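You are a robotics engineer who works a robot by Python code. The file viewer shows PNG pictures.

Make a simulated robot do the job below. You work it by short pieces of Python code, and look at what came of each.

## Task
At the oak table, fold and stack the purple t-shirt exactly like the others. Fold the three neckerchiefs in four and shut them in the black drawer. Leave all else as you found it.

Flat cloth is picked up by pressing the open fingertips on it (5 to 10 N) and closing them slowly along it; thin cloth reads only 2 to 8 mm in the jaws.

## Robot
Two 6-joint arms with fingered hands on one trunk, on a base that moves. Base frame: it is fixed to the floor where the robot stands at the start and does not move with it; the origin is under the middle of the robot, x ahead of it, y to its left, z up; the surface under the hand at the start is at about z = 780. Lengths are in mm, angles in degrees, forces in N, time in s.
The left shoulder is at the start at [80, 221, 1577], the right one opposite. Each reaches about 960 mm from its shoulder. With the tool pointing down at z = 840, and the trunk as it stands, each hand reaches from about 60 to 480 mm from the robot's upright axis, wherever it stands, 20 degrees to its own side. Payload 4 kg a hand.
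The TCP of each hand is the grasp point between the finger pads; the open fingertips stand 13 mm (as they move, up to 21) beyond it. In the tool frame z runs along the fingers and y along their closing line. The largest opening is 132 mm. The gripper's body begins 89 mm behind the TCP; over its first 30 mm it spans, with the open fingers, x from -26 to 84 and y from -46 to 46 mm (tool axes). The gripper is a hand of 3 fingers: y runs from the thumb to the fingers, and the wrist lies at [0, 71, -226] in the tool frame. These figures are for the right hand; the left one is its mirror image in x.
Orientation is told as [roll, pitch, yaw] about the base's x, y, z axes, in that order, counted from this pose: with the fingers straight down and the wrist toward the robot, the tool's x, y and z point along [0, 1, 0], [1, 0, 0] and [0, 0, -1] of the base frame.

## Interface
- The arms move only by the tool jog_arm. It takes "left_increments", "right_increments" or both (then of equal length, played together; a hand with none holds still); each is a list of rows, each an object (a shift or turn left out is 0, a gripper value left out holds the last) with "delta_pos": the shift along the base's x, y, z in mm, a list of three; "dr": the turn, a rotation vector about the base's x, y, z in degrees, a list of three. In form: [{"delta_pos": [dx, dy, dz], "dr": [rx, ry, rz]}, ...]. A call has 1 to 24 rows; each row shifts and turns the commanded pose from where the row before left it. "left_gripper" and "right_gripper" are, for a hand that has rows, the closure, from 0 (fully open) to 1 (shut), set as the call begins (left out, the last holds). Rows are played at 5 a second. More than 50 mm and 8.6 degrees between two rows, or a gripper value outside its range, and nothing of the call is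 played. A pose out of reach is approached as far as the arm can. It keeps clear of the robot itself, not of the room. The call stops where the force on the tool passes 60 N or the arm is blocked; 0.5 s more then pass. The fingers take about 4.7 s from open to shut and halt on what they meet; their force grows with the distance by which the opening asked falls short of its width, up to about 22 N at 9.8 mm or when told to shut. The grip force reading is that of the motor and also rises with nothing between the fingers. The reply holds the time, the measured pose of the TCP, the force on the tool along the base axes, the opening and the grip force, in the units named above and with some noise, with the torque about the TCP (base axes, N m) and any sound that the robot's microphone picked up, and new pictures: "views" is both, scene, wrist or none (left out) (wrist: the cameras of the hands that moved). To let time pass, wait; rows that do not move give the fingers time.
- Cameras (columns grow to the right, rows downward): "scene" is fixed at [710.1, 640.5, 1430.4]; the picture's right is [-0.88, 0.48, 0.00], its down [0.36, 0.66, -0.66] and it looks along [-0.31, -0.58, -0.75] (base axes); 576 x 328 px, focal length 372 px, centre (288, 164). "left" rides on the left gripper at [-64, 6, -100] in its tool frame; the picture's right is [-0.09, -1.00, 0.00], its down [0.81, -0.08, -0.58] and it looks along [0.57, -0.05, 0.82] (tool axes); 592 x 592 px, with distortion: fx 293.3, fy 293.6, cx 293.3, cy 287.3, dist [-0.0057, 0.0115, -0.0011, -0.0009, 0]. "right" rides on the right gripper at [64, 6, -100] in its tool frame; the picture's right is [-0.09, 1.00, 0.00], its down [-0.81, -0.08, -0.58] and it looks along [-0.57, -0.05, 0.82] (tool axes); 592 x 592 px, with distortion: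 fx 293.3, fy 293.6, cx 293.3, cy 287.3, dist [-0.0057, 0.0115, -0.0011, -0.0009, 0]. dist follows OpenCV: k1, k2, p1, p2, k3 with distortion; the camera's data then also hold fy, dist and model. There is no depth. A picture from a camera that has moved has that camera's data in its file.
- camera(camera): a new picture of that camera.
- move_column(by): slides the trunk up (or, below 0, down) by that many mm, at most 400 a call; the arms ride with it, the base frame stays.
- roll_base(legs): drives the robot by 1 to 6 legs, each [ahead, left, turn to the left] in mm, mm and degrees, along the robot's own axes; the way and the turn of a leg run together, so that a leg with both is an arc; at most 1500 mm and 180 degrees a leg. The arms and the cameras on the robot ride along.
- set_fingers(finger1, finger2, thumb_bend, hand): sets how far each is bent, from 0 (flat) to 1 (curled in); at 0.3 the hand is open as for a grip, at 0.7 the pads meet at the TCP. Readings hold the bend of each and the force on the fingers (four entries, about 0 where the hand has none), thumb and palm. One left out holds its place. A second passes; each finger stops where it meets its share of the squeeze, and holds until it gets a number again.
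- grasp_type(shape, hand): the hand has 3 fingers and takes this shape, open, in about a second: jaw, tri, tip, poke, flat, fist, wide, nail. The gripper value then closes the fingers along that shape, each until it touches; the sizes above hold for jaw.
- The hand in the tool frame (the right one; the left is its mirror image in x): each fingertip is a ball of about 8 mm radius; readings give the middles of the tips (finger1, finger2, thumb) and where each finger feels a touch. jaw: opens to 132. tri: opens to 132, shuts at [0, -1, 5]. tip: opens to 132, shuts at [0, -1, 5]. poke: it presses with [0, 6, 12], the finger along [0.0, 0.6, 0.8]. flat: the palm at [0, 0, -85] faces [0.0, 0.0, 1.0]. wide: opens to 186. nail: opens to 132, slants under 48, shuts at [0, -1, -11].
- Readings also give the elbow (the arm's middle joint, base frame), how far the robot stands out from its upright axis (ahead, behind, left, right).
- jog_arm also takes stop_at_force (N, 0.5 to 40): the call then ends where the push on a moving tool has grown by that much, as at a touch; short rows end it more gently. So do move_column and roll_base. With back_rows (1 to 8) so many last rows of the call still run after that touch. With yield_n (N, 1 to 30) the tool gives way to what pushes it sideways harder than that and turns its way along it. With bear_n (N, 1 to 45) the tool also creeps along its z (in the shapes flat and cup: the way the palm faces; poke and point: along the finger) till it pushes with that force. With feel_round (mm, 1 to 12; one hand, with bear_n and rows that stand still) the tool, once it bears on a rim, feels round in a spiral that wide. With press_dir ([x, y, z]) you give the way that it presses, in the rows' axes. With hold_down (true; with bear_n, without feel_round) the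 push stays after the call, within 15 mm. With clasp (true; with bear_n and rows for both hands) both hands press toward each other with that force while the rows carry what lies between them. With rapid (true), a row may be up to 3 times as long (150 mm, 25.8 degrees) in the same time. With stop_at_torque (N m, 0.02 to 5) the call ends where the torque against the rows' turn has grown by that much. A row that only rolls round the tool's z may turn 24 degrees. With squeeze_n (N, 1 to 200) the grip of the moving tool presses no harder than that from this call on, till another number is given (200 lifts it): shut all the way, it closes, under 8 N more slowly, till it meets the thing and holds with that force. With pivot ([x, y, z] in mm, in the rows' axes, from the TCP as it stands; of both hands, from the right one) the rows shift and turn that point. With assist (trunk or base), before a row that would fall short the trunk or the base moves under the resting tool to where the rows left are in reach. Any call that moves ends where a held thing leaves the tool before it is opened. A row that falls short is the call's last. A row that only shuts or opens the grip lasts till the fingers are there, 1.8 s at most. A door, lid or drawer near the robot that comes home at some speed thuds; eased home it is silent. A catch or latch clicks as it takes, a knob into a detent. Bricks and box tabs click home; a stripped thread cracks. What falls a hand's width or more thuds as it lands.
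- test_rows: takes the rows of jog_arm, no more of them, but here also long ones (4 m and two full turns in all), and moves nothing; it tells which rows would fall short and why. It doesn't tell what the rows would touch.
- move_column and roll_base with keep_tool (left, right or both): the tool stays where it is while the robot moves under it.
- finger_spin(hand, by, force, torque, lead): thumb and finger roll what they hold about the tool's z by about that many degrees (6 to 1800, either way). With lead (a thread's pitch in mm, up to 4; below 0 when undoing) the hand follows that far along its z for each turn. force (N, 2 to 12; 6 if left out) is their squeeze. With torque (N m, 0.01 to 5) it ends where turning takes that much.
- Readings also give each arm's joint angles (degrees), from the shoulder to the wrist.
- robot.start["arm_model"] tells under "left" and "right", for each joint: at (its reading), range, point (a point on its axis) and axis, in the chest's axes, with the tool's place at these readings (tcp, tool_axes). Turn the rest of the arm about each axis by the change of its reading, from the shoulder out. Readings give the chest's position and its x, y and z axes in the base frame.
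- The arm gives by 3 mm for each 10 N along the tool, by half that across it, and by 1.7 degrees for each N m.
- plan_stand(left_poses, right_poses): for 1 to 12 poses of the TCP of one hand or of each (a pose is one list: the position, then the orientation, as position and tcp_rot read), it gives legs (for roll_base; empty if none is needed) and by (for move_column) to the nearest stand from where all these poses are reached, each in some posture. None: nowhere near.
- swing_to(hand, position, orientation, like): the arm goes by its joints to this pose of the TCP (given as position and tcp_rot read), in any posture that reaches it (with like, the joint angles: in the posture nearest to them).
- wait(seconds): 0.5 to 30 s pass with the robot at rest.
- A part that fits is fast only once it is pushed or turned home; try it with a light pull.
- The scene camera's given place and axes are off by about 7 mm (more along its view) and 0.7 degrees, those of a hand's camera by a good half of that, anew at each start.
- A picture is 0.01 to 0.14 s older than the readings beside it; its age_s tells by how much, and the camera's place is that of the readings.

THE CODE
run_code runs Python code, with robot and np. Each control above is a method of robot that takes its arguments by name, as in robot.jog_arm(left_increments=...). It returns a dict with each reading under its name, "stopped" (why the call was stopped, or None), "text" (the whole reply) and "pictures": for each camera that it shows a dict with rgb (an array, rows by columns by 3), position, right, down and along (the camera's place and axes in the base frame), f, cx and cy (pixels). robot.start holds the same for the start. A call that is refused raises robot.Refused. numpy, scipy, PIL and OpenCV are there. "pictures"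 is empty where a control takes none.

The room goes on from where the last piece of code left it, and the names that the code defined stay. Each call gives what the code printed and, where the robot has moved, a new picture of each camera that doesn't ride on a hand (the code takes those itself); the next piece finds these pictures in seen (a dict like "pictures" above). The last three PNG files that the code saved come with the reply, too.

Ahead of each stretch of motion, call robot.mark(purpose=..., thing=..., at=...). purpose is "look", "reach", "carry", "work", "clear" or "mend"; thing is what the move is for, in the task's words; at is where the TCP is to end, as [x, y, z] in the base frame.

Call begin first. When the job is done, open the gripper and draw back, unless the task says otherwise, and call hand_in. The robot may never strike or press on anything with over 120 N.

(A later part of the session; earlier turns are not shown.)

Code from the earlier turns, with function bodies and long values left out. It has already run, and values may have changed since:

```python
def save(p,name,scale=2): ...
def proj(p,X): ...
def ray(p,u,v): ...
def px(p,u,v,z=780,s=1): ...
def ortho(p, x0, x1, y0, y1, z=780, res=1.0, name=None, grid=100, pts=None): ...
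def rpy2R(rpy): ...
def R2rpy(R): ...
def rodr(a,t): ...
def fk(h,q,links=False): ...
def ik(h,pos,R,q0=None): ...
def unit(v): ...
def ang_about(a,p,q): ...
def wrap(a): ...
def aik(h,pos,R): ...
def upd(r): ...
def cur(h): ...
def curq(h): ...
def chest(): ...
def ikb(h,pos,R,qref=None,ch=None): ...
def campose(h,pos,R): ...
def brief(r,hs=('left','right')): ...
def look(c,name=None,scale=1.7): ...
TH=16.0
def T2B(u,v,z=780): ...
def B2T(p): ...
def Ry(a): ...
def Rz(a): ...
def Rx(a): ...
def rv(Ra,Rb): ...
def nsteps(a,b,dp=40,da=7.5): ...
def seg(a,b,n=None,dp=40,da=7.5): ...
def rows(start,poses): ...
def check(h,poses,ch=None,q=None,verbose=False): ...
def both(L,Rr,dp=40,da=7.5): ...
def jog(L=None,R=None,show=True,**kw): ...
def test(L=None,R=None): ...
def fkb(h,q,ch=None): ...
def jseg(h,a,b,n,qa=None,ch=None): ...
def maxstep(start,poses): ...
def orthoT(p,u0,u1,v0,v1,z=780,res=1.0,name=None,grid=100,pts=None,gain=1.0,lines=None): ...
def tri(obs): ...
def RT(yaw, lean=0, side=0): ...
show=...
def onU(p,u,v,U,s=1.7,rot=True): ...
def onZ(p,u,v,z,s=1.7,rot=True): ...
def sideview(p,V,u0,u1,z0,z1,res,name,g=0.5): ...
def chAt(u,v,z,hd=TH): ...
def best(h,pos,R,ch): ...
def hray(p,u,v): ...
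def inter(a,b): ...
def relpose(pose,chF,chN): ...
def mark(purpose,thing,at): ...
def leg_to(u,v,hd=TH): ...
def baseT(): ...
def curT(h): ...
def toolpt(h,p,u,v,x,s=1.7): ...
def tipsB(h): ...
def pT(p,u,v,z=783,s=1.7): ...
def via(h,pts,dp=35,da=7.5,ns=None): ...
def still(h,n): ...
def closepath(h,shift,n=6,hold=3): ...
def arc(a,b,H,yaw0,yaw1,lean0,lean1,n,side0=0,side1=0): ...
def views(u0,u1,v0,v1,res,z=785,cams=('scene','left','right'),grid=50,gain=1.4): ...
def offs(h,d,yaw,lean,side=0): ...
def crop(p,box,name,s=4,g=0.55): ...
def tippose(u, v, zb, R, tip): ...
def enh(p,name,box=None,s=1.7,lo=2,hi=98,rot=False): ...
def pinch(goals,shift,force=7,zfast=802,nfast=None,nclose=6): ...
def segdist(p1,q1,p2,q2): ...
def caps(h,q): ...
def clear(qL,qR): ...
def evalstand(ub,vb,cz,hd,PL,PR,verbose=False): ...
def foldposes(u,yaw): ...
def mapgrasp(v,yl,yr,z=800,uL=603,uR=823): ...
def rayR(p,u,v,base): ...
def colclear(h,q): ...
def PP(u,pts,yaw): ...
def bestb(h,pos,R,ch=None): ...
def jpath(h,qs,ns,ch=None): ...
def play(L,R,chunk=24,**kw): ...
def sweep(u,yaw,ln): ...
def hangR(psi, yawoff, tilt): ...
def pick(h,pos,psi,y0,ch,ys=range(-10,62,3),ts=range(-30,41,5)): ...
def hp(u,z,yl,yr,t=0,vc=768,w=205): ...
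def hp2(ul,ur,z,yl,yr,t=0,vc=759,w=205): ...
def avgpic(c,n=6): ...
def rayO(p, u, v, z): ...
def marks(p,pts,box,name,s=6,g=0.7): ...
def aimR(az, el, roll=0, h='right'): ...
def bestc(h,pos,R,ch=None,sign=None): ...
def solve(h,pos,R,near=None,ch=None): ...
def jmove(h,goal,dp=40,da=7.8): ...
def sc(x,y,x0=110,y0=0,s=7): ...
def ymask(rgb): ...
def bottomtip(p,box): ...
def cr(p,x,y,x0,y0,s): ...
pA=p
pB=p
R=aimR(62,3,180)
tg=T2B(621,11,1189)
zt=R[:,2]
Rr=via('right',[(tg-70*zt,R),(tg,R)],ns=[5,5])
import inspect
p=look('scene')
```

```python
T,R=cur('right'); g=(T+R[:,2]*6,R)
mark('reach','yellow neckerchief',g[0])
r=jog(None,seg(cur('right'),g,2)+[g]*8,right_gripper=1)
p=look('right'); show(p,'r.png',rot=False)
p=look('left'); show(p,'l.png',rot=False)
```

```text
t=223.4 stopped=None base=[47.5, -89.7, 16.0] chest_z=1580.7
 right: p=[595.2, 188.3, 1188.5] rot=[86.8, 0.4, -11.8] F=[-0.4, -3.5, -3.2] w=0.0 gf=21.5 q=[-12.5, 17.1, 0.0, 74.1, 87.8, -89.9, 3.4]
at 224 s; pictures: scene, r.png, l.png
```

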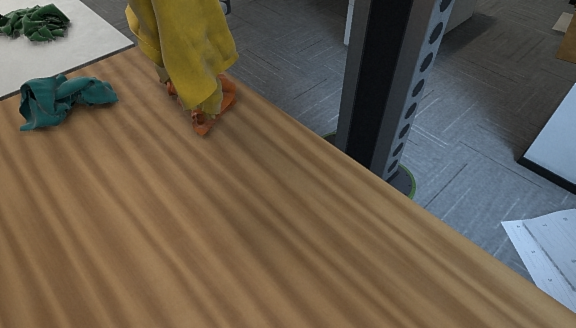

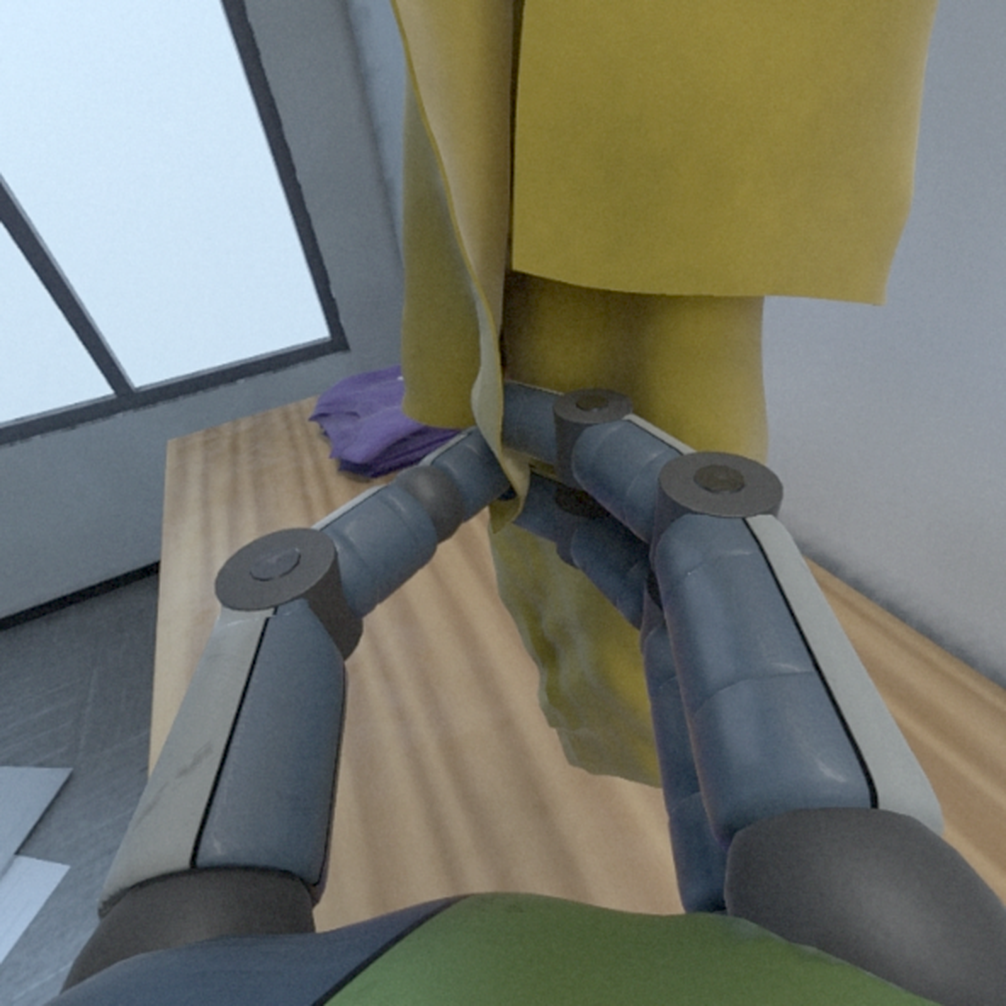

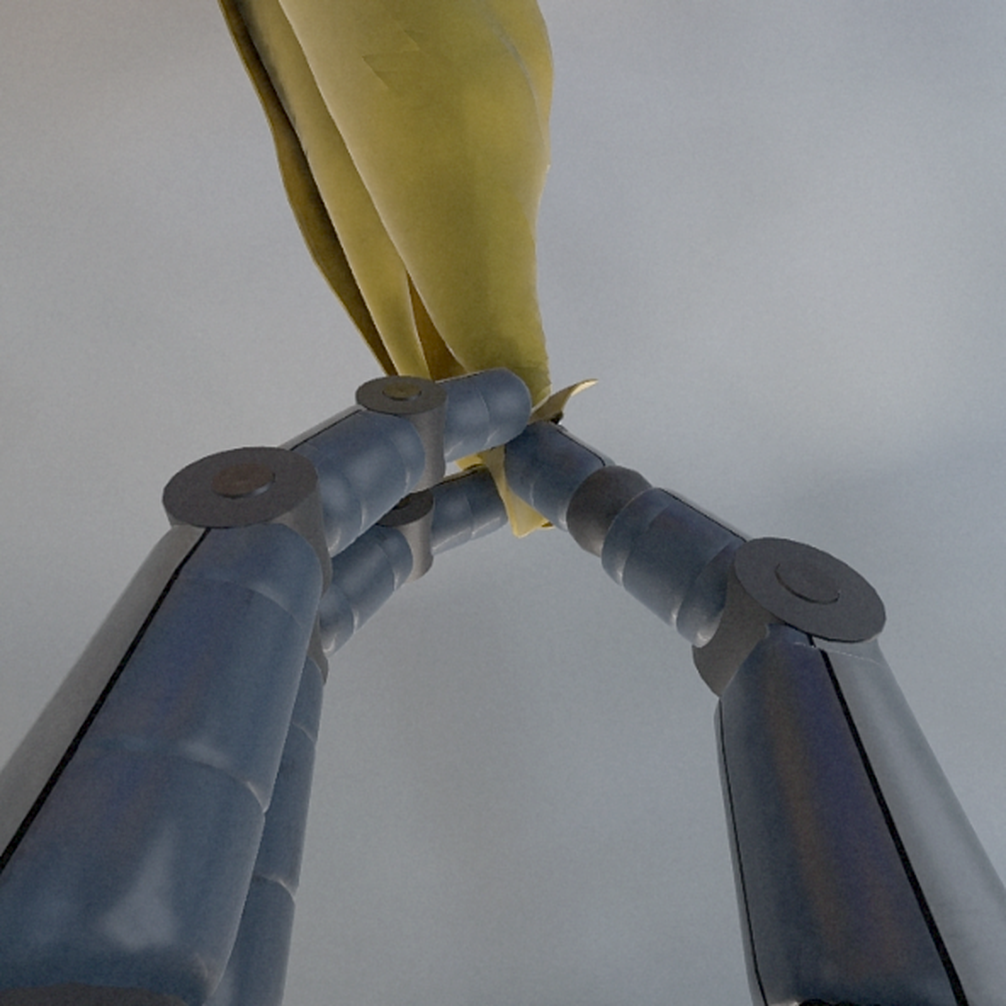

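```python
print(curT('left'),curT('right'),baseT(),curq('left'),curq('right'))
print(np.round(RT(-95,52,15),2)); print(np.round(Rz(-TH)@RT(-90,30,0),2), np.round(Rz(-TH)@RT(-90,0,30),2))
pts=[(430,1230),(520,1060),(660,900),(790,815),(600,950),(410,805)]
vc=320
res=[]
for ub in (60,110,160):
  for cz in (1380,1440,1500):
    ch=chAt(ub,vc,cz)
    for az in (20,40,60,80):
      for el in (45,60,75,89):
        for roll in (150,180,210):
          R=aimR(az,el,roll)
          m=[best('right',T2B(u,vc-175,z),R,ch)[1] for u,z in pts]
          res.append((round(min(m)),ub,cz,az,el,roll,np.round(m)))
res.sort(key=lambda t:-t[0])
for r in res[:25]: print(r)
```

```text
[ 644.7   47.  1520.9] [ 624.    16.9 1188.5] (array([ 21., -99.]), 16.0) [ -26.4   39.4  124.5  -72.   -99.4 -114.8] [-12.5  17.1  74.1  87.8 -89.9   3.4]
[[ 0.67  0.21  0.71]
 [-0.11 -0.92  0.37]
 [ 0.74 -0.32 -0.59]]
[[ 0.87  0.    0.5 ]
 [ 0.   -1.   -0.  ]
 [ 0.5   0.   -0.87]] [[ 1.    0.    0.  ]
 [ 0.   -0.87  0.5 ]
 [ 0.   -0.5  -0.87]]
(-7, 60, 1380, 40, 60, 210, array([-7., -1., 16., 32.,  9., 12.]))
(-9, 60, 1380, 40, 45, 210, array([-9.,  6., 20., 32., 15.,  7.]))
(-11, 60, 1380, 40, 45, 180, array([ -9., -11.,   6.,  26.,  -0.,   2.]))
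(-12, 110, 1380, 40, 75, 210, array([-12., -12.,   7.,  24.,  -0.,  11.]))
(-14, 110, 1380, 40, 45, 180, array([-14., -14.,   4.,  19.,  -3.,  -3.]))
(-14, 110, 1380, 40, 60, 210, array([-14.,  -4.,  13.,  27.,   7.,   7.]))
(-14, 110, 1440, 40, 45, 210, array([-14.,   4.,  21.,  32.,  15.,   3.]))
(-14, 110, 1440, 40, 60, 210, array([-14.,  -0.,  18.,  34.,  12.,  12.]))
(-15, 60, 1380, 20, 60, 180, array([-15.,  -7.,  14.,  33.,   7.,  19.]))
(-15, 60, 1380, 20, 60, 210, array([-15.,   5.,  33.,  48.,  27.,  28.]))
(-15, 60, 1380, 40, 75, 210, array([-15., -11.,   9.,  25.,   2.,  12.]))
(-15, 60, 1440, 20, 60, 210, array([-15.,  11.,  39.,  38.,  32.,  36.]))
(-15, 60, 1440, 20, 75, 210, array([-15.,   7.,  30.,  22.,  22.,  36.]))
(-15, 110, 1440, 40, 45, 180, array([-15., -11.,   9.,  28.,   2.,   4.]))
(-15, 110, 1500, 20, 75, 210, array([-15.,  13.,  35.,  24.,  28.,  36.]))
(-16, 60, 1440, 20, 45, 180, array([-16.,  10.,  30.,  35.,  23.,  27.]))
(-16, 110, 1380, 20, 75, 210, array([-16.,  -2.,  21.,  37.,  14.,  22.]))
(-16, 110, 1380, 40, 45, 210, array([-16.,   3.,  18.,  29.,  12.,  -1.]))
(-16, 110, 1380, 60, 60, 210, array([ -5., -16.,  -3.,  15.,  -9.,  -8.]))
(-16, 160, 1500, 40, 45, 210, array([-16.,   1.,  21.,  18.,  15.,  -1.]))
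(-17, 60, 1380, 20, 45, 180, array([-17.,   4.,  24.,  39.,  18.,  22.]))
(-17, 60, 1380, 20, 75, 210, array([-17.,  -0.,  23.,  42.,  15.,  26.]))
(-17, 60, 1440, 20, 60, 180, array([-17.,  -1.,  21.,  26.,  13.,  25.]))
(-17, 110, 1440, 20, 75, 210, array([-17.,   6.,  28.,  45.,  21.,  33.]))
(-17, 110, 1440, 40, 75, 210, array([-17.,  -7.,  13.,  33.,   6.,  17.]))
at 224 s; pictures: none, as the robot has not moved
```

```python
am=robot.start['arm_model']['right']
print([ (j['range']) for j in (am['joints'] if isinstance(am,dict) and 'joints' in am else am)][:8] if True else None)
vc=320
for ub,cz in ((70,1440),(70,1500),(110,1500)):
    ch=chAt(ub,vc,cz); print('stand',ub,cz)
    for (u,z),cands in zip(pts,[[(20,15,180),(30,20,180),(20,30,180),(30,20,210),(40,10,210)],[(20,35,180),(20,45,210),(30,35,195)],[(20,50,180),(20,55,210),(20,55,195)],[(20,55,180),(20,60,210),(20,60,195)],[(20,60,195)],[(20,70,195),(20,80,195)]]):
        out=[]
        for c in cands:
            q,m=best('right',T2B(u,vc-175,z),aimR(*c),ch); out.append((c,round(m),np.round(q).astype(int).tolist()))
        print(' R',u,z,out)
    for (u,z),cands in zip(pts,[[(-95,70,0),(-120,70,-15),(-135,60,-20)],[(-95,50,0),(-120,50,-15)],[(-95,35,0),(-120,35,-10)],[(-95,30,0),(-120,30,-10)],[(-120,30,-10)],[(-95,15,0),(-120,15,-10)]]):
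        out=[]
        for c in cands:
            q,m=best('left',T2B(u,vc+175,z),RT(*c),ch); out.append((c,round(m),np.round(q).astype(int).tolist()))
        print(' L',u,z,out)
```

```text
Traceback (most recent call last):
  File "code100", line 2, in <module>
    print([ (j['range']) for j in (am['joints'] if isinstance(am,dict) and 'joints' in am else am)][:8] if True else None)
             ~^^^^^^^^^
TypeError: string indices must be integers, not 'str'
at 224 s; pictures: none, as the robot has not moved
```

```python
print({k:(v if k=='range' else '..') for k,v in am.items()})
vc=320
for ub,cz in ((70,1440),(70,1500),(110,1500)):
    ch=chAt(ub,vc,cz); print('stand',ub,cz)
    for (u,z),cands in zip(pts,[[(20,15,180),(30,20,180),(20,30,180),(30,20,210),(40,10,210)],[(20,35,180),(20,45,210),(30,35,195)],[(20,50,180),(20,55,210),(20,55,195)],[(20,55,180),(20,60,210),(20,60,195)],[(20,60,195)],[(20,70,195),(20,80,195)]]):
        out=[]
        for c in cands:
            q,m=best('right',T2B(u,vc-175,z),aimR(*c),ch); out.append((c,round(m),np.round(q).astype(int).tolist()))
        print(' R',u,z,out)
    for (u,z),cands in zip(pts,[[(-95,70,0),(-120,70,-15),(-135,60,-20)],[(-95,50,0),(-120,50,-15)],[(-95,35,0),(-120,35,-10)],[(-95,30,0),(-120,30,-10)],[(-120,30,-10)],[(-95,15,0),(-120,15,-10)]]):
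        out=[]
        for c in cands:
            q,m=best('left',T2B(u,vc+175,z),RT(*c),ch); out.append((c,round(m),np.round(q).astype(int).tolist()))
        print(' L',u,z,out)
```

```text
{'at': '..', 'range': [[-107.0, 107.0], [-66.0, 124.0], [0.0, 0.0], [2.0, 147.0], [-164.0, 164.0], [-115.0, 115.0], [-172.0, 172.0]], 'point': '..', 'axis': '..', 'slides': '..', 'tcp': '..', 'tool_axes': '..'}
stand 70 1440
 R 430 1230 [((20, 15, 180), -12, [45, -28, 159, 91, -109, 50]), ((30, 20, 180), -9, [43, -16, 156, 99, -118, 62]), ((20, 30, 180), -17, [37, -15, 164, 87, -115, 77]), ((30, 20, 210), -7, [46, -24, 154, 105, -104, 78]), ((40, 10, 210), 2, [46, -21, 145, 117, -108, 71])]
 R 520 1060 [((20, 35, 180), 12, [21, -19, 135, 65, -99, 49]), ((20, 45, 210), 10, [19, -20, 137, 67, -86, 80]), ((30, 35, 195), 12, [26, -16, 130, 76, -103, 55])]
 R 660 900 [((20, 50, 180), 27, [10, 3, 94, 53, -88, 47]), ((20, 55, 210), 41, [10, 1, 95, 60, -74, 72]), ((20, 55, 195), 32, [10, 3, 94, 56, -83, 62])]
 R 790 815 [((20, 55, 180), 37, [7, 32, 39, 54, -73, 32]), ((20, 60, 210), 43, [7, 28, 45, 64, -62, 56]), ((20, 60, 195), 38, [7, 32, 40, 58, -69, 46])]
 R 600 950 [((20, 60, 195), 22, [10, -3, 111, 53, -93, 74])]
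 R 410 805 [((20, 70, 195), 29, [15, -27, 110, 49, -86, 58]), ((20, 80, 195), 24, [10, -22, 110, 43, -91, 71])]
 L 430 1230 [((-95, 70, 0), -14, [-61, -27, 161, -90, -107, -60]), ((-120, 70, -15), -15, [-60, -35, 162, -87, -97, -60]), ((-135, 60, -20), -20, [-51, -36, 167, -75, -85, -77])]
 L 520 1060 [((-95, 50, 0), 9, [-32, -20, 138, -61, -92, -61]), ((-120, 50, -15), 6, [-24, -28, 141, -53, -70, -71])]
 L 660 900 [((-95, 35, 0), 35, [-17, 2, 97, -50, -80, -64]), ((-120, 35, -10), 46, [-13, -4, 101, -45, -60, -81])]
 L 790 815 [((-95, 30, 0), 45, [-13, 28, 47, -53, -65, -52]), ((-120, 30, -10), 55, [-9, 22, 57, -50, -47, -71])]
 L 600 950 [((-120, 30, -10), 30, [-14, -9, 117, -40, -72, -91])]
 L 410 805 [((-95, 15, 0), 21, [-31, -23, 110, -43, -94, -59]), ((-120, 15, -10), 33, [-23, -30, 114, -40, -68, -78])]
stand 70 1500
 R 430 1230 [((20, 15, 180), -4, [45, -35, 151, 86, -109, 34]), ((30, 20, 180), -4, [43, -25, 150, 91, -119, 45]), ((20, 30, 180), -11, [37, -27, 158, 79, -112, 57]), ((30, 20, 210), 0, [46, -30, 147, 101, -107, 64]), ((40, 10, 210), 1, [46, -25, 137, 113, -114, 59])]
 R 520 1060 [((20, 35, 180), 20, [21, -22, 127, 64, -94, 39]), ((20, 45, 210), 19, [19, -23, 128, 68, -82, 69]), ((30, 35, 195), 15, [26, -18, 122, 74, -100, 45])]
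 R 660 900 [((20, 50, 180), 33, [10, 4, 83, 54, -82, 39]), ((20, 55, 210), 46, [10, 2, 84, 63, -69, 62]), ((20, 55, 195), 37, [10, 4, 84, 58, -78, 54])]
 R 790 815 [((20, 55, 180), -99, [0, 0, 0, 0, 0, 0]), ((20, 60, 210), -99, [0, 0, 0, 0, 0, 0]), ((20, 60, 195), -99, [0, 0, 0, 0, 0, 0])]
 R 600 950 [((20, 60, 195), 28, [10, -4, 102, 53, -87, 66])]
 R 410 805 [((20, 70, 195), 35, [15, -24, 98, 49, -80, 51]), ((20, 80, 195), 31, [10, -20, 98, 44, -84, 64])]
 L 430 1230 [((-95, 70, 0), -7, [-61, -35, 154, -85, -106, -43]), ((-120, 70, -15), -7, [-60, -42, 154, -86, -96, -45]), ((-135, 60, -20), -12, [-51, -45, 159, -77, -81, -61])]
 L 520 1060 [((-95, 50, 0), 17, [-32, -23, 130, -61, -86, -52]), ((-120, 50, -15), 15, [-24, -30, 132, -57, -64, -61])]
 L 660 900 [((-95, 35, 0), 41, [-17, 2, 87, -52, -74, -56]), ((-120, 35, -10), 56, [-13, -3, 91, -50, -53, -72])]
 L 790 815 [((-95, 30, 0), -99, [0, 0, 0, 0, 0, 0]), ((-120, 30, -10), 32, [-9, 29, 34, -65, -38, -52])]
 L 600 950 [((-120, 30, -10), 39, [-14, -10, 108, -43, -64, -84])]
 L 410 805 [((-95, 15, 0), 28, [-31, -21, 98, -43, -87, -52]), ((-120, 15, -10), 39, [-23, -27, 102, -43, -61, -72])]
stand 110 1500
 R 430 1230 [((20, 15, 180), -7, [59, -41, 154, 90, -122, 29]), ((30, 20, 180), -13, [54, -30, 153, 95, -128, 42]), ((20, 30, 180), -14, [48, -34, 161, 84, -121, 51]), ((30, 20, 210), -3, [58, -35, 149, 106, -118, 64]), ((40, 10, 210), -7, [55, -30, 139, 117, -122, 61])]
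 R 520 1060 [((20, 35, 180), 16, [26, -28, 131, 65, -97, 35]), ((20, 45, 210), 15, [23, -29, 132, 70, -84, 66]), ((30, 35, 195), 11, [30, -24, 126, 74, -104, 42])]
 R 660 900 [((20, 50, 180), 31, [11, -2, 90, 54, -84, 39]), ((20, 55, 210), 45, [11, -5, 91, 63, -70, 62]), ((20, 55, 195), 36, [11, -2, 90, 58, -79, 54])]
 R 790 815 [((20, 55, 180), 29, [8, 30, 31, 57, -68, 23]), ((20, 60, 210), 35, [7, 26, 37, 69, -58, 45]), ((20, 60, 195), 30, [7, 30, 32, 62, -64, 37])]
 R 600 950 [((20, 60, 195), 27, [12, -10, 108, 54, -88, 65])]
 R 410 805 [((20, 70, 195), 34, [19, -29, 101, 49, -81, 47]), ((20, 80, 195), 31, [12, -26, 101, 43, -84, 61])]
 L 430 1230 [((-95, 70, 0), -8, [-78, -38, 155, -92, -121, -41]), ((-120, 70, -15), -8, [-81, -45, 155, -93, -115, -42]), ((-135, 60, -20), -13, [-76, -50, 160, -86, -104, -54])]
 L 520 1060 [((-95, 50, 0), 14, [-38, -29, 133, -63, -91, -47]), ((-120, 50, -15), 12, [-30, -36, 135, -61, -67, -54])]
 L 660 900 [((-95, 35, 0), 40, [-19, -4, 93, -52, -75, -55]), ((-120, 35, -10), 50, [-14, -9, 97, -51, -54, -71])]
 L 790 815 [((-95, 30, 0), 39, [-14, 26, 41, -57, -60, -43]), ((-120, 30, -10), 49, [-10, 18, 51, -58, -42, -60])]
 L 600 950 [((-120, 30, -10), 33, [-16, -16, 114, -44, -65, -82])]
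 L 410 805 [((-95, 15, 0), 25, [-37, -25, 101, -41, -90, -46]), ((-120, 15, -10), 34, [-30, -32, 104, -45, -63, -65])]
at 224 s; pictures: none, as the robot has not moved
```

```python
RRs=aimR(20,45,195); RLs=RT(-110,45,-5)
gL=(T2B(700,-99+165,1270),RLs); gR=(T2B(700,-99-165,1270),RRs)
n=14
PL=seg(cur('left'),gL,n); PR=seg(cur('right'),gR,n)
print(check('left',PL),check('right',PR),maxstep(cur('left'),PL),maxstep(cur('right'),PR))
print([round(np.linalg.norm(a[0]-b[0])) for a,b in zip(PL,PR)])
print(evalstand(21,-99,1580.7,0,PL,PR))
# keep the edge nearly taut: swing about the mid point
def swingpair(aL,aR,bL,bR,n):
    m0=(aL[0]+aR[0])/2; m1=(bL[0]+bR[0])/2; d0=aL[0]-aR[0]; d1=bL[0]-bR[0]
    sL=seg(aL,bL,n); sR=seg(aR,bR,n); L=[];R=[]
    for i in range(n):
        t=(i+1)/n; d=d0*(1-t)+d1*t; ln=np.linalg.norm(d0)*(1-t)+np.linalg.norm(d1)*t
        d=unit(d)*(ln-25*np.sin(np.pi*t)); m=m0*(1-t)+m1*t
        L.append((m+d/2,sL[i][1])); R.append((m-d/2,sR[i][1]))
    return L,R
PL,PR=swingpair(cur('left'),cur('right'),gL,gR,n)
print(check('left',PL),check('right',PR),maxstep(cur('left'),PL),maxstep(cur('right'),PR),evalstand(21,-99,1580.7,0,PL,PR))
test(PL,PR)
```

```text
(np.float64(16.1), np.float64(2.4), array([-14.,  17., 112., -47., -82., -90.])) (np.float64(23.8), np.float64(6.1), array([  8.,  21., 106.,  59., -91.,  81.])) (np.float64(18.4), np.float64(1.1)) (np.float64(21.6), np.float64(4.6))
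[314, 295, 278, 265, 254, 248, 245, 247, 253, 262, 275, 291, 309, 330]
(16, 173, 6)
(np.float64(15.8), np.float64(2.5), array([-14.,  17., 112., -47., -82., -90.])) (np.float64(23.8), np.float64(6.1), array([  8.,  21., 106.,  59., -91.,  81.])) (np.float64(22.5), np.float64(1.1)) (np.float64(25.7), np.float64(4.6)) (16, 178, 6)
every row is in reach
left fingertips at the last pose, as now bent (base frame): [[649.0, 253.0, 1257.0], [665.0, 250.0, 1275.0], [656.0, 264.0, 1269.0]]
right fingertips at the last pose, as now bent (base frame): [[758.0, -60.0, 1274.0], [741.0, -65.0, 1258.0], [746.0, -56.0, 1268.0]]
at 224 s; pictures: scene
```

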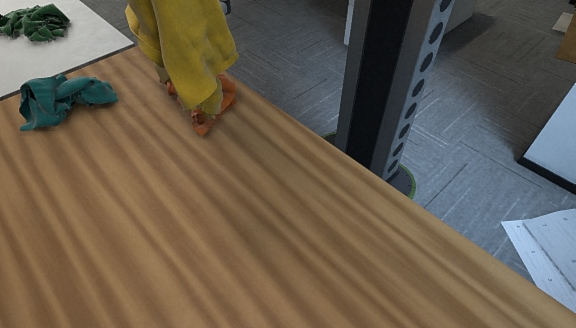

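```python
mark('work','yellow neckerchief',gR[0])
r=jog(PL,PR)
for c in ('left','right','scene'): show(look(c),c[0]+'.png',rot=False)
```

```text
t=227.6 stopped=None base=[47.5, -89.7, 16.0] chest_z=1580.7
 left: p=[654.2, 255.4, 1269.6] rot=[44.4, 9.1, -88.2] F=[-0.5, -0.8, -0.3] w=0.0 gf=21.3 q=[-14.6, 16.5, 0.0, 112.7, -47.1, -82.3, -90.5]
 right: p=[745.0, -60.8, 1270.3] rot=[44.2, 10.3, -64.6] F=[-3.8, 0.5, -2.4] w=0.0 gf=21.8 q=[8.2, 20.2, 0.0, 107.0, 59.2, -91.5, 81.5]
at 229 s; pictures: scene, l.png, r.png, s.png
```

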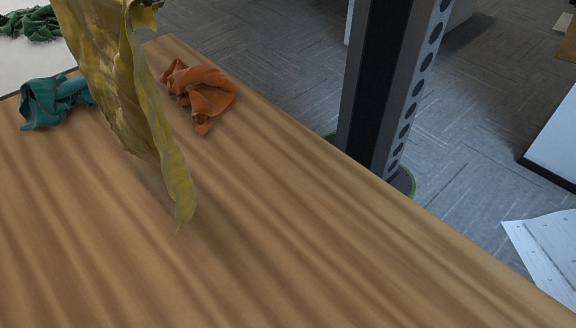

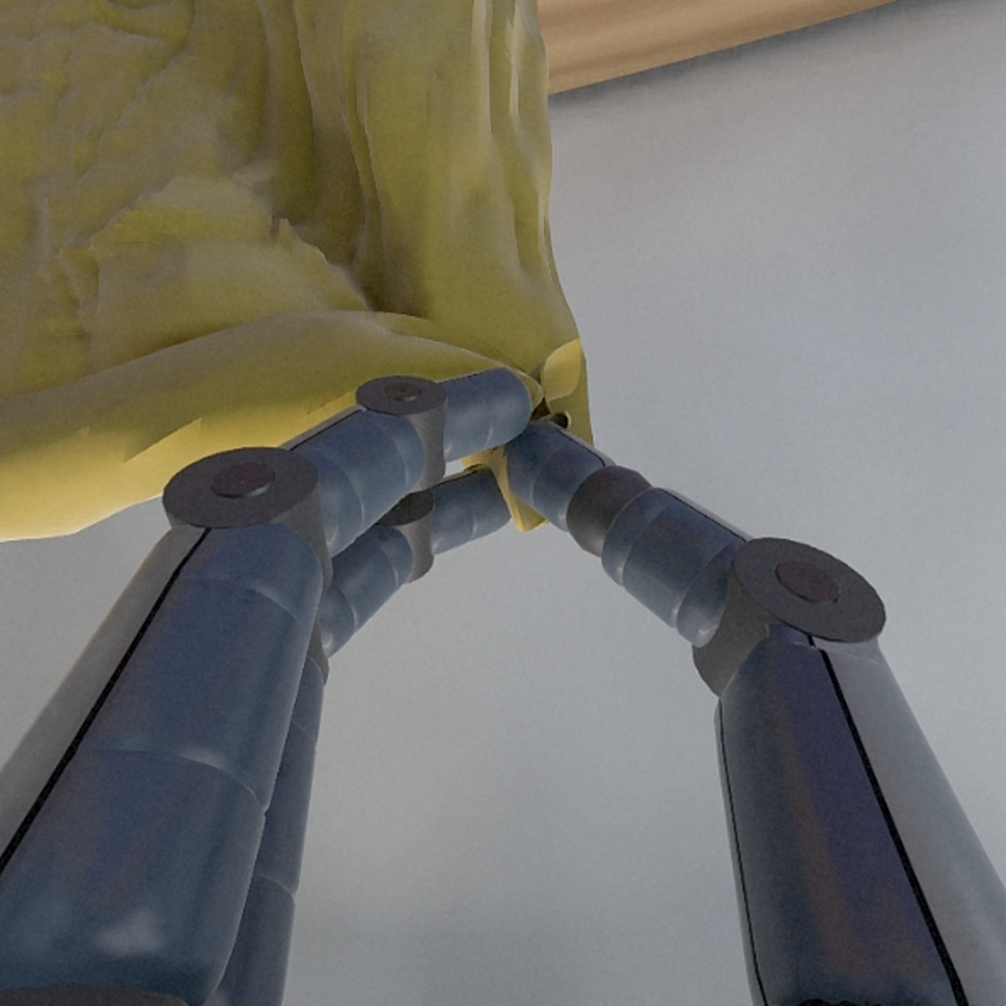

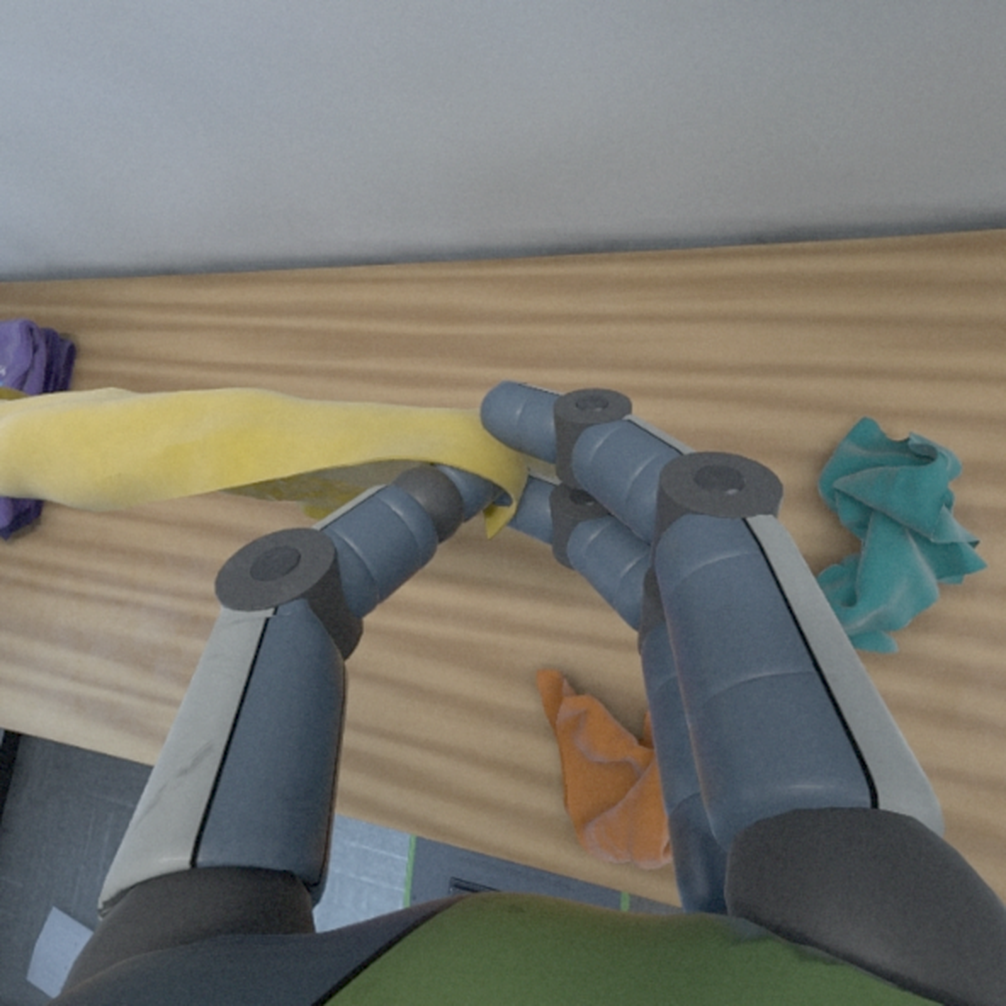

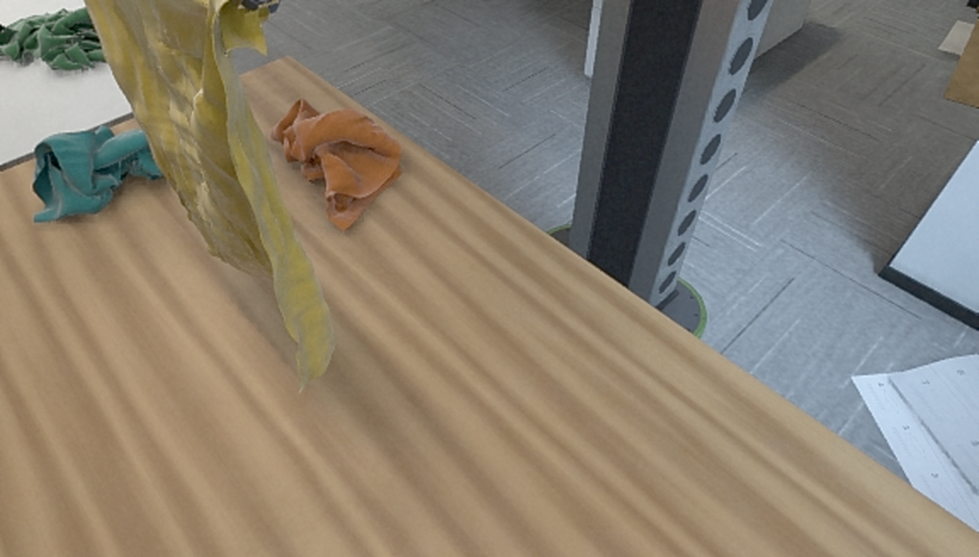

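```python
p=avgpic('scene',6); 
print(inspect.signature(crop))
crop(p,(40,0,260,250),'s.png',4,0.7)
pl=avgpic('left',4); show(pl,'l.png',rot=True)
for q in [(700,66,1270),(700,66,900),(700,-264,900),(700,-264,1270)]: print(q,proj(p,T2B(*q)))
```

```text
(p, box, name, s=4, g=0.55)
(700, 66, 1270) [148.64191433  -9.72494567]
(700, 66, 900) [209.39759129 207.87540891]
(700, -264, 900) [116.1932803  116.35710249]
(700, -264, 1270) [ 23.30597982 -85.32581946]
at 229 s; pictures: s.png, l.png
```

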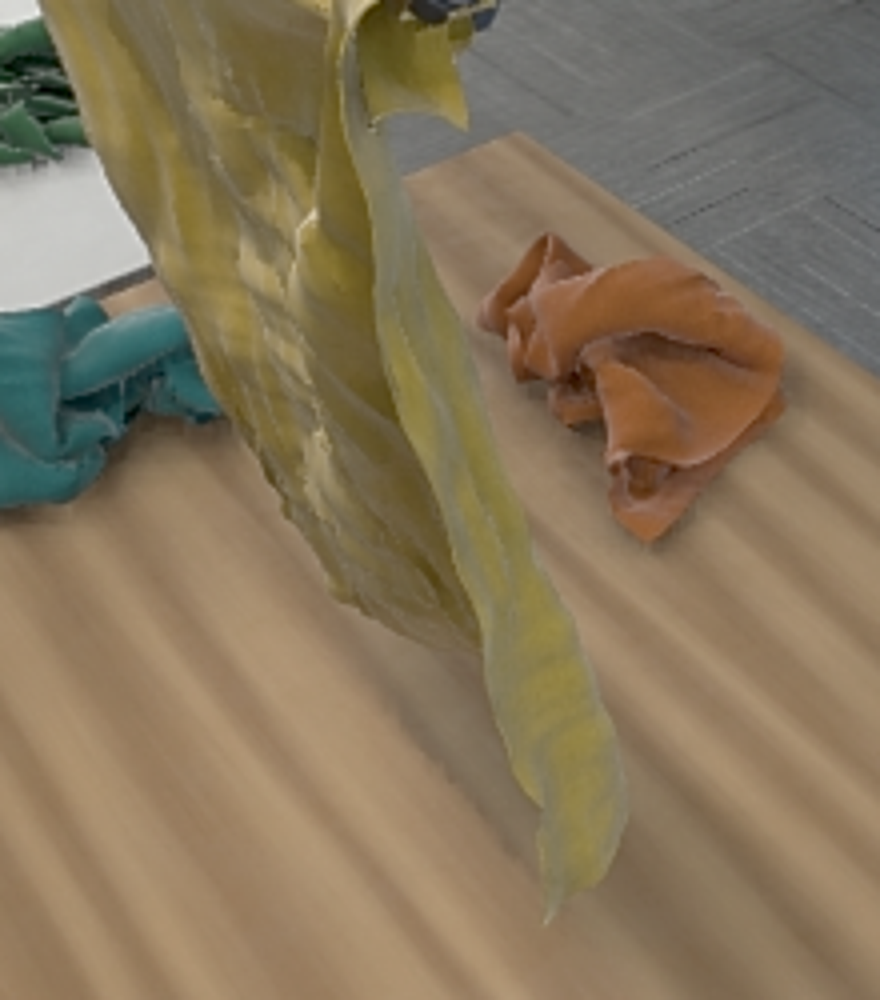

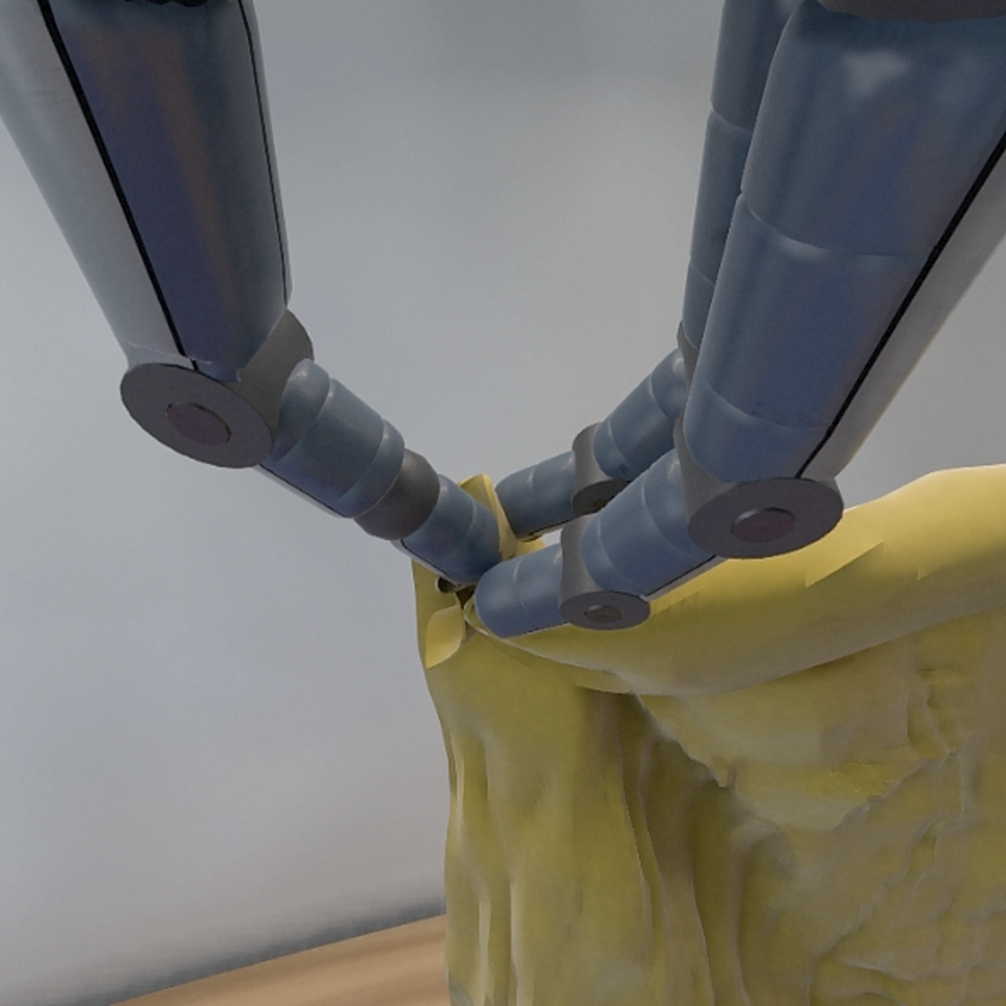

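```python
for nm,(x,y) in {'LL':(177.5,230),'LR':(123,149)}.items():
    print(nm,[pT(p,x,y,z,1).tolist() for z in (840,870,900,930)])
mark('carry','yellow neckerchief',T2B(789,135,1270))
r=upd(robot.roll_base(legs=[leg_to(110,300)])); print(r['stopped'],baseT(),curT('left'),curT('right'))
for c in ('left','right','scene'): show(look(c),c[0]+'.png',rot=(c=='left'))
```

```text
LL [[752.8, 24.5, 840.0], [758.2, 44.6, 870.0], [763.6, 64.7, 900.0], [769.0, 84.8, 930.0]]
LR [[723.1, -232.1, 840.0], [730.0, -199.0, 870.0], [737.0, -165.8, 900.0], [743.9, -132.7, 930.0]]
None (array([113., 304.]), 16.3) [ 787.2  473.1 1269.9] [ 789.1  143.4 1270.4]
at 234 s; pictures: scene, l.png, r.png, s.png
```

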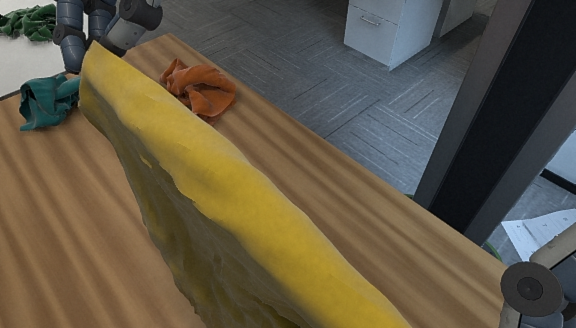

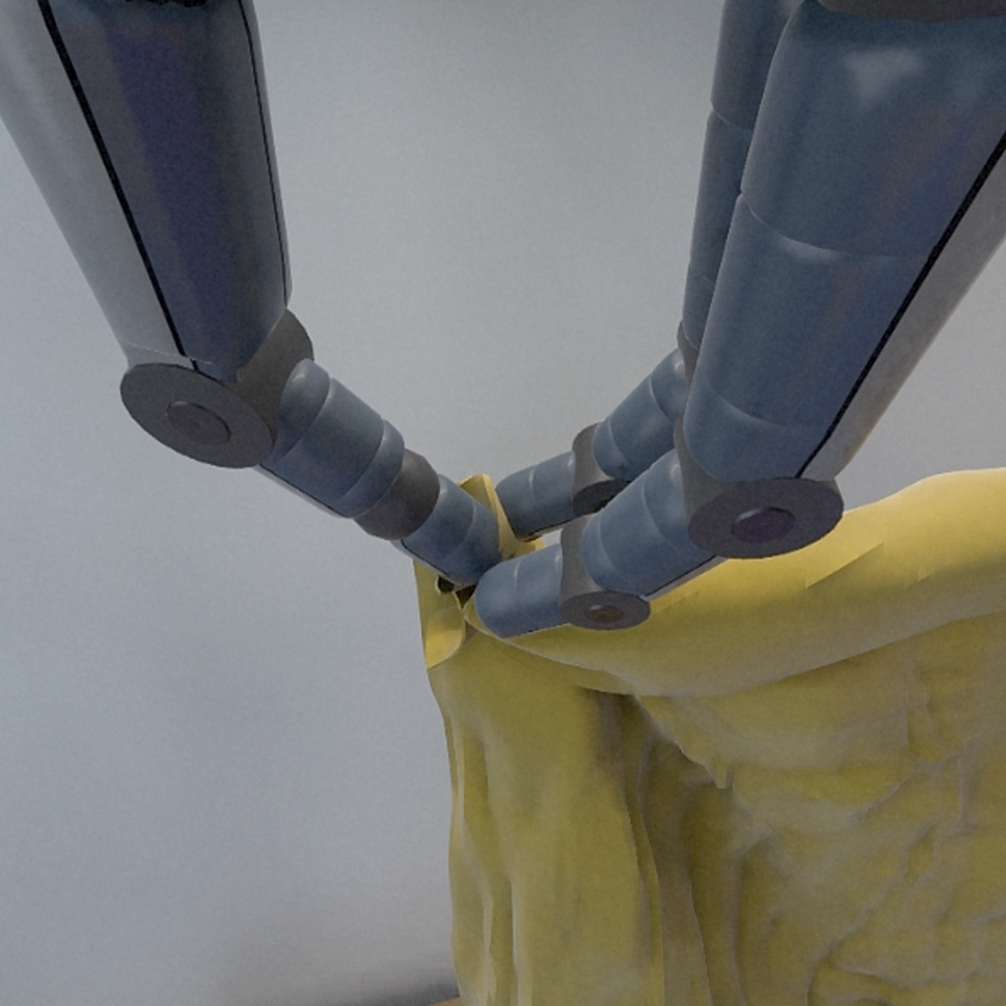

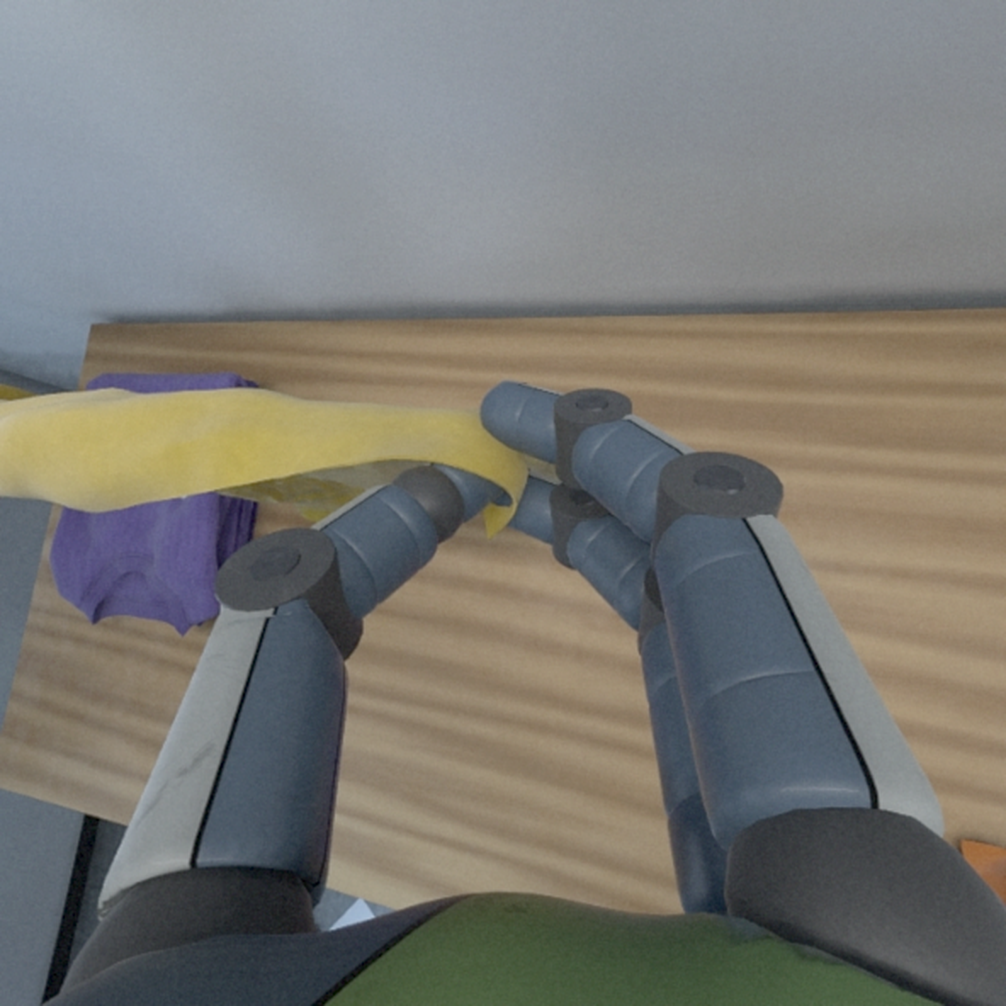

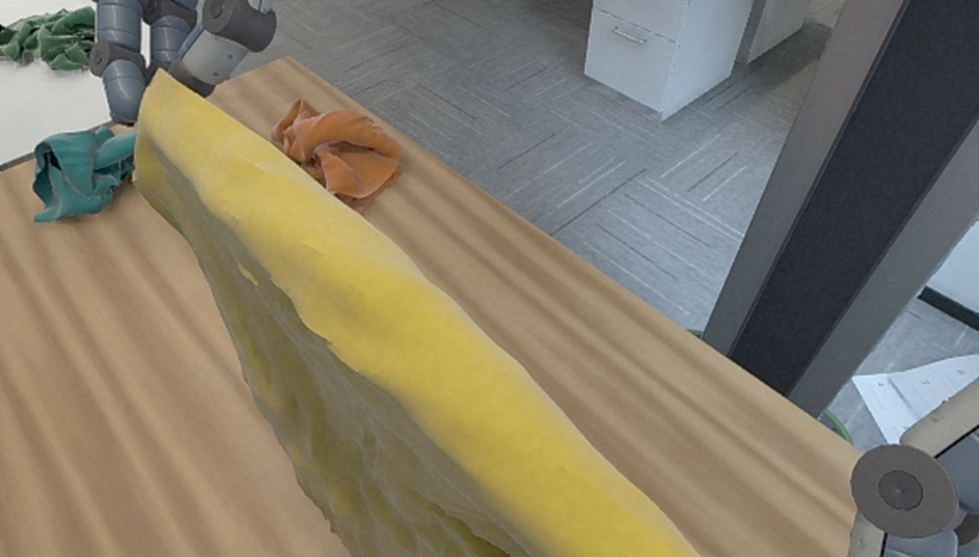

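```python
mark('work','yellow neckerchief',T2B(450,143,880))
r=upd(robot.move_column(by=-80)); print(r['stopped'],curT('left'),curT('right'),chest()[0])
RRl=aimR(20,65,195); RLl=RT(-110,22,-5)
vL,vR=curT('left')[1],curT('right')[1]
wp=[(760,1165,2),(450,880,16)]
PL=via('left',[(T2B(760,vL,1165),RLs),(T2B(450,vL,880),RLl)],ns=[2,16])
PR=via('right',[(T2B(760,vR,1165),RRs),(T2B(450,vR,880),RRl)],ns=[2,16])
print(check('left',PL),check('right',PR))
assert check('left',PL)[0]>5 and check('right',PR)[0]>5
r=jog(PL,PR)
for c in ('left','right','scene'): show(look(c),c[0]+'.png',rot=(c=='left'))
```

```text
None [ 788.2  473.1 1190.5] [ 789.6  143.6 1190.5] [  26.4  324.8 1500.7]
(np.float64(25.2), np.float64(3.1), array([-34., -30., 114., -48., -80., -60.])) (np.float64(24.1), np.float64(3.2), array([ 14., -30., 113.,  52., -83.,  55.]))
t=240.4 stopped=None base=[24.7, 323.6, 16.3] chest_z=1500.9
 left: p=[301.3, 580.0, 879.3] rot=[22.5, 2.7, -92.3] F=[0.7, -0.2, -0.1] w=0.0 gf=22.1 q=[-33.8, -29.7, 0.0, 114.0, -47.7, -80.1, -59.9]
 right: p=[400.9, 265.7, 888.9] rot=[24.7, 6.5, -67.5] F=[-2.1, 0.2, -1.1] w=0.0 gf=21.8 q=[13.6, -28.8, 0.0, 113.5, 52.1, -83.5, 56.4]
at 240 s; pictures: scene, l.png, r.png, s.png
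```

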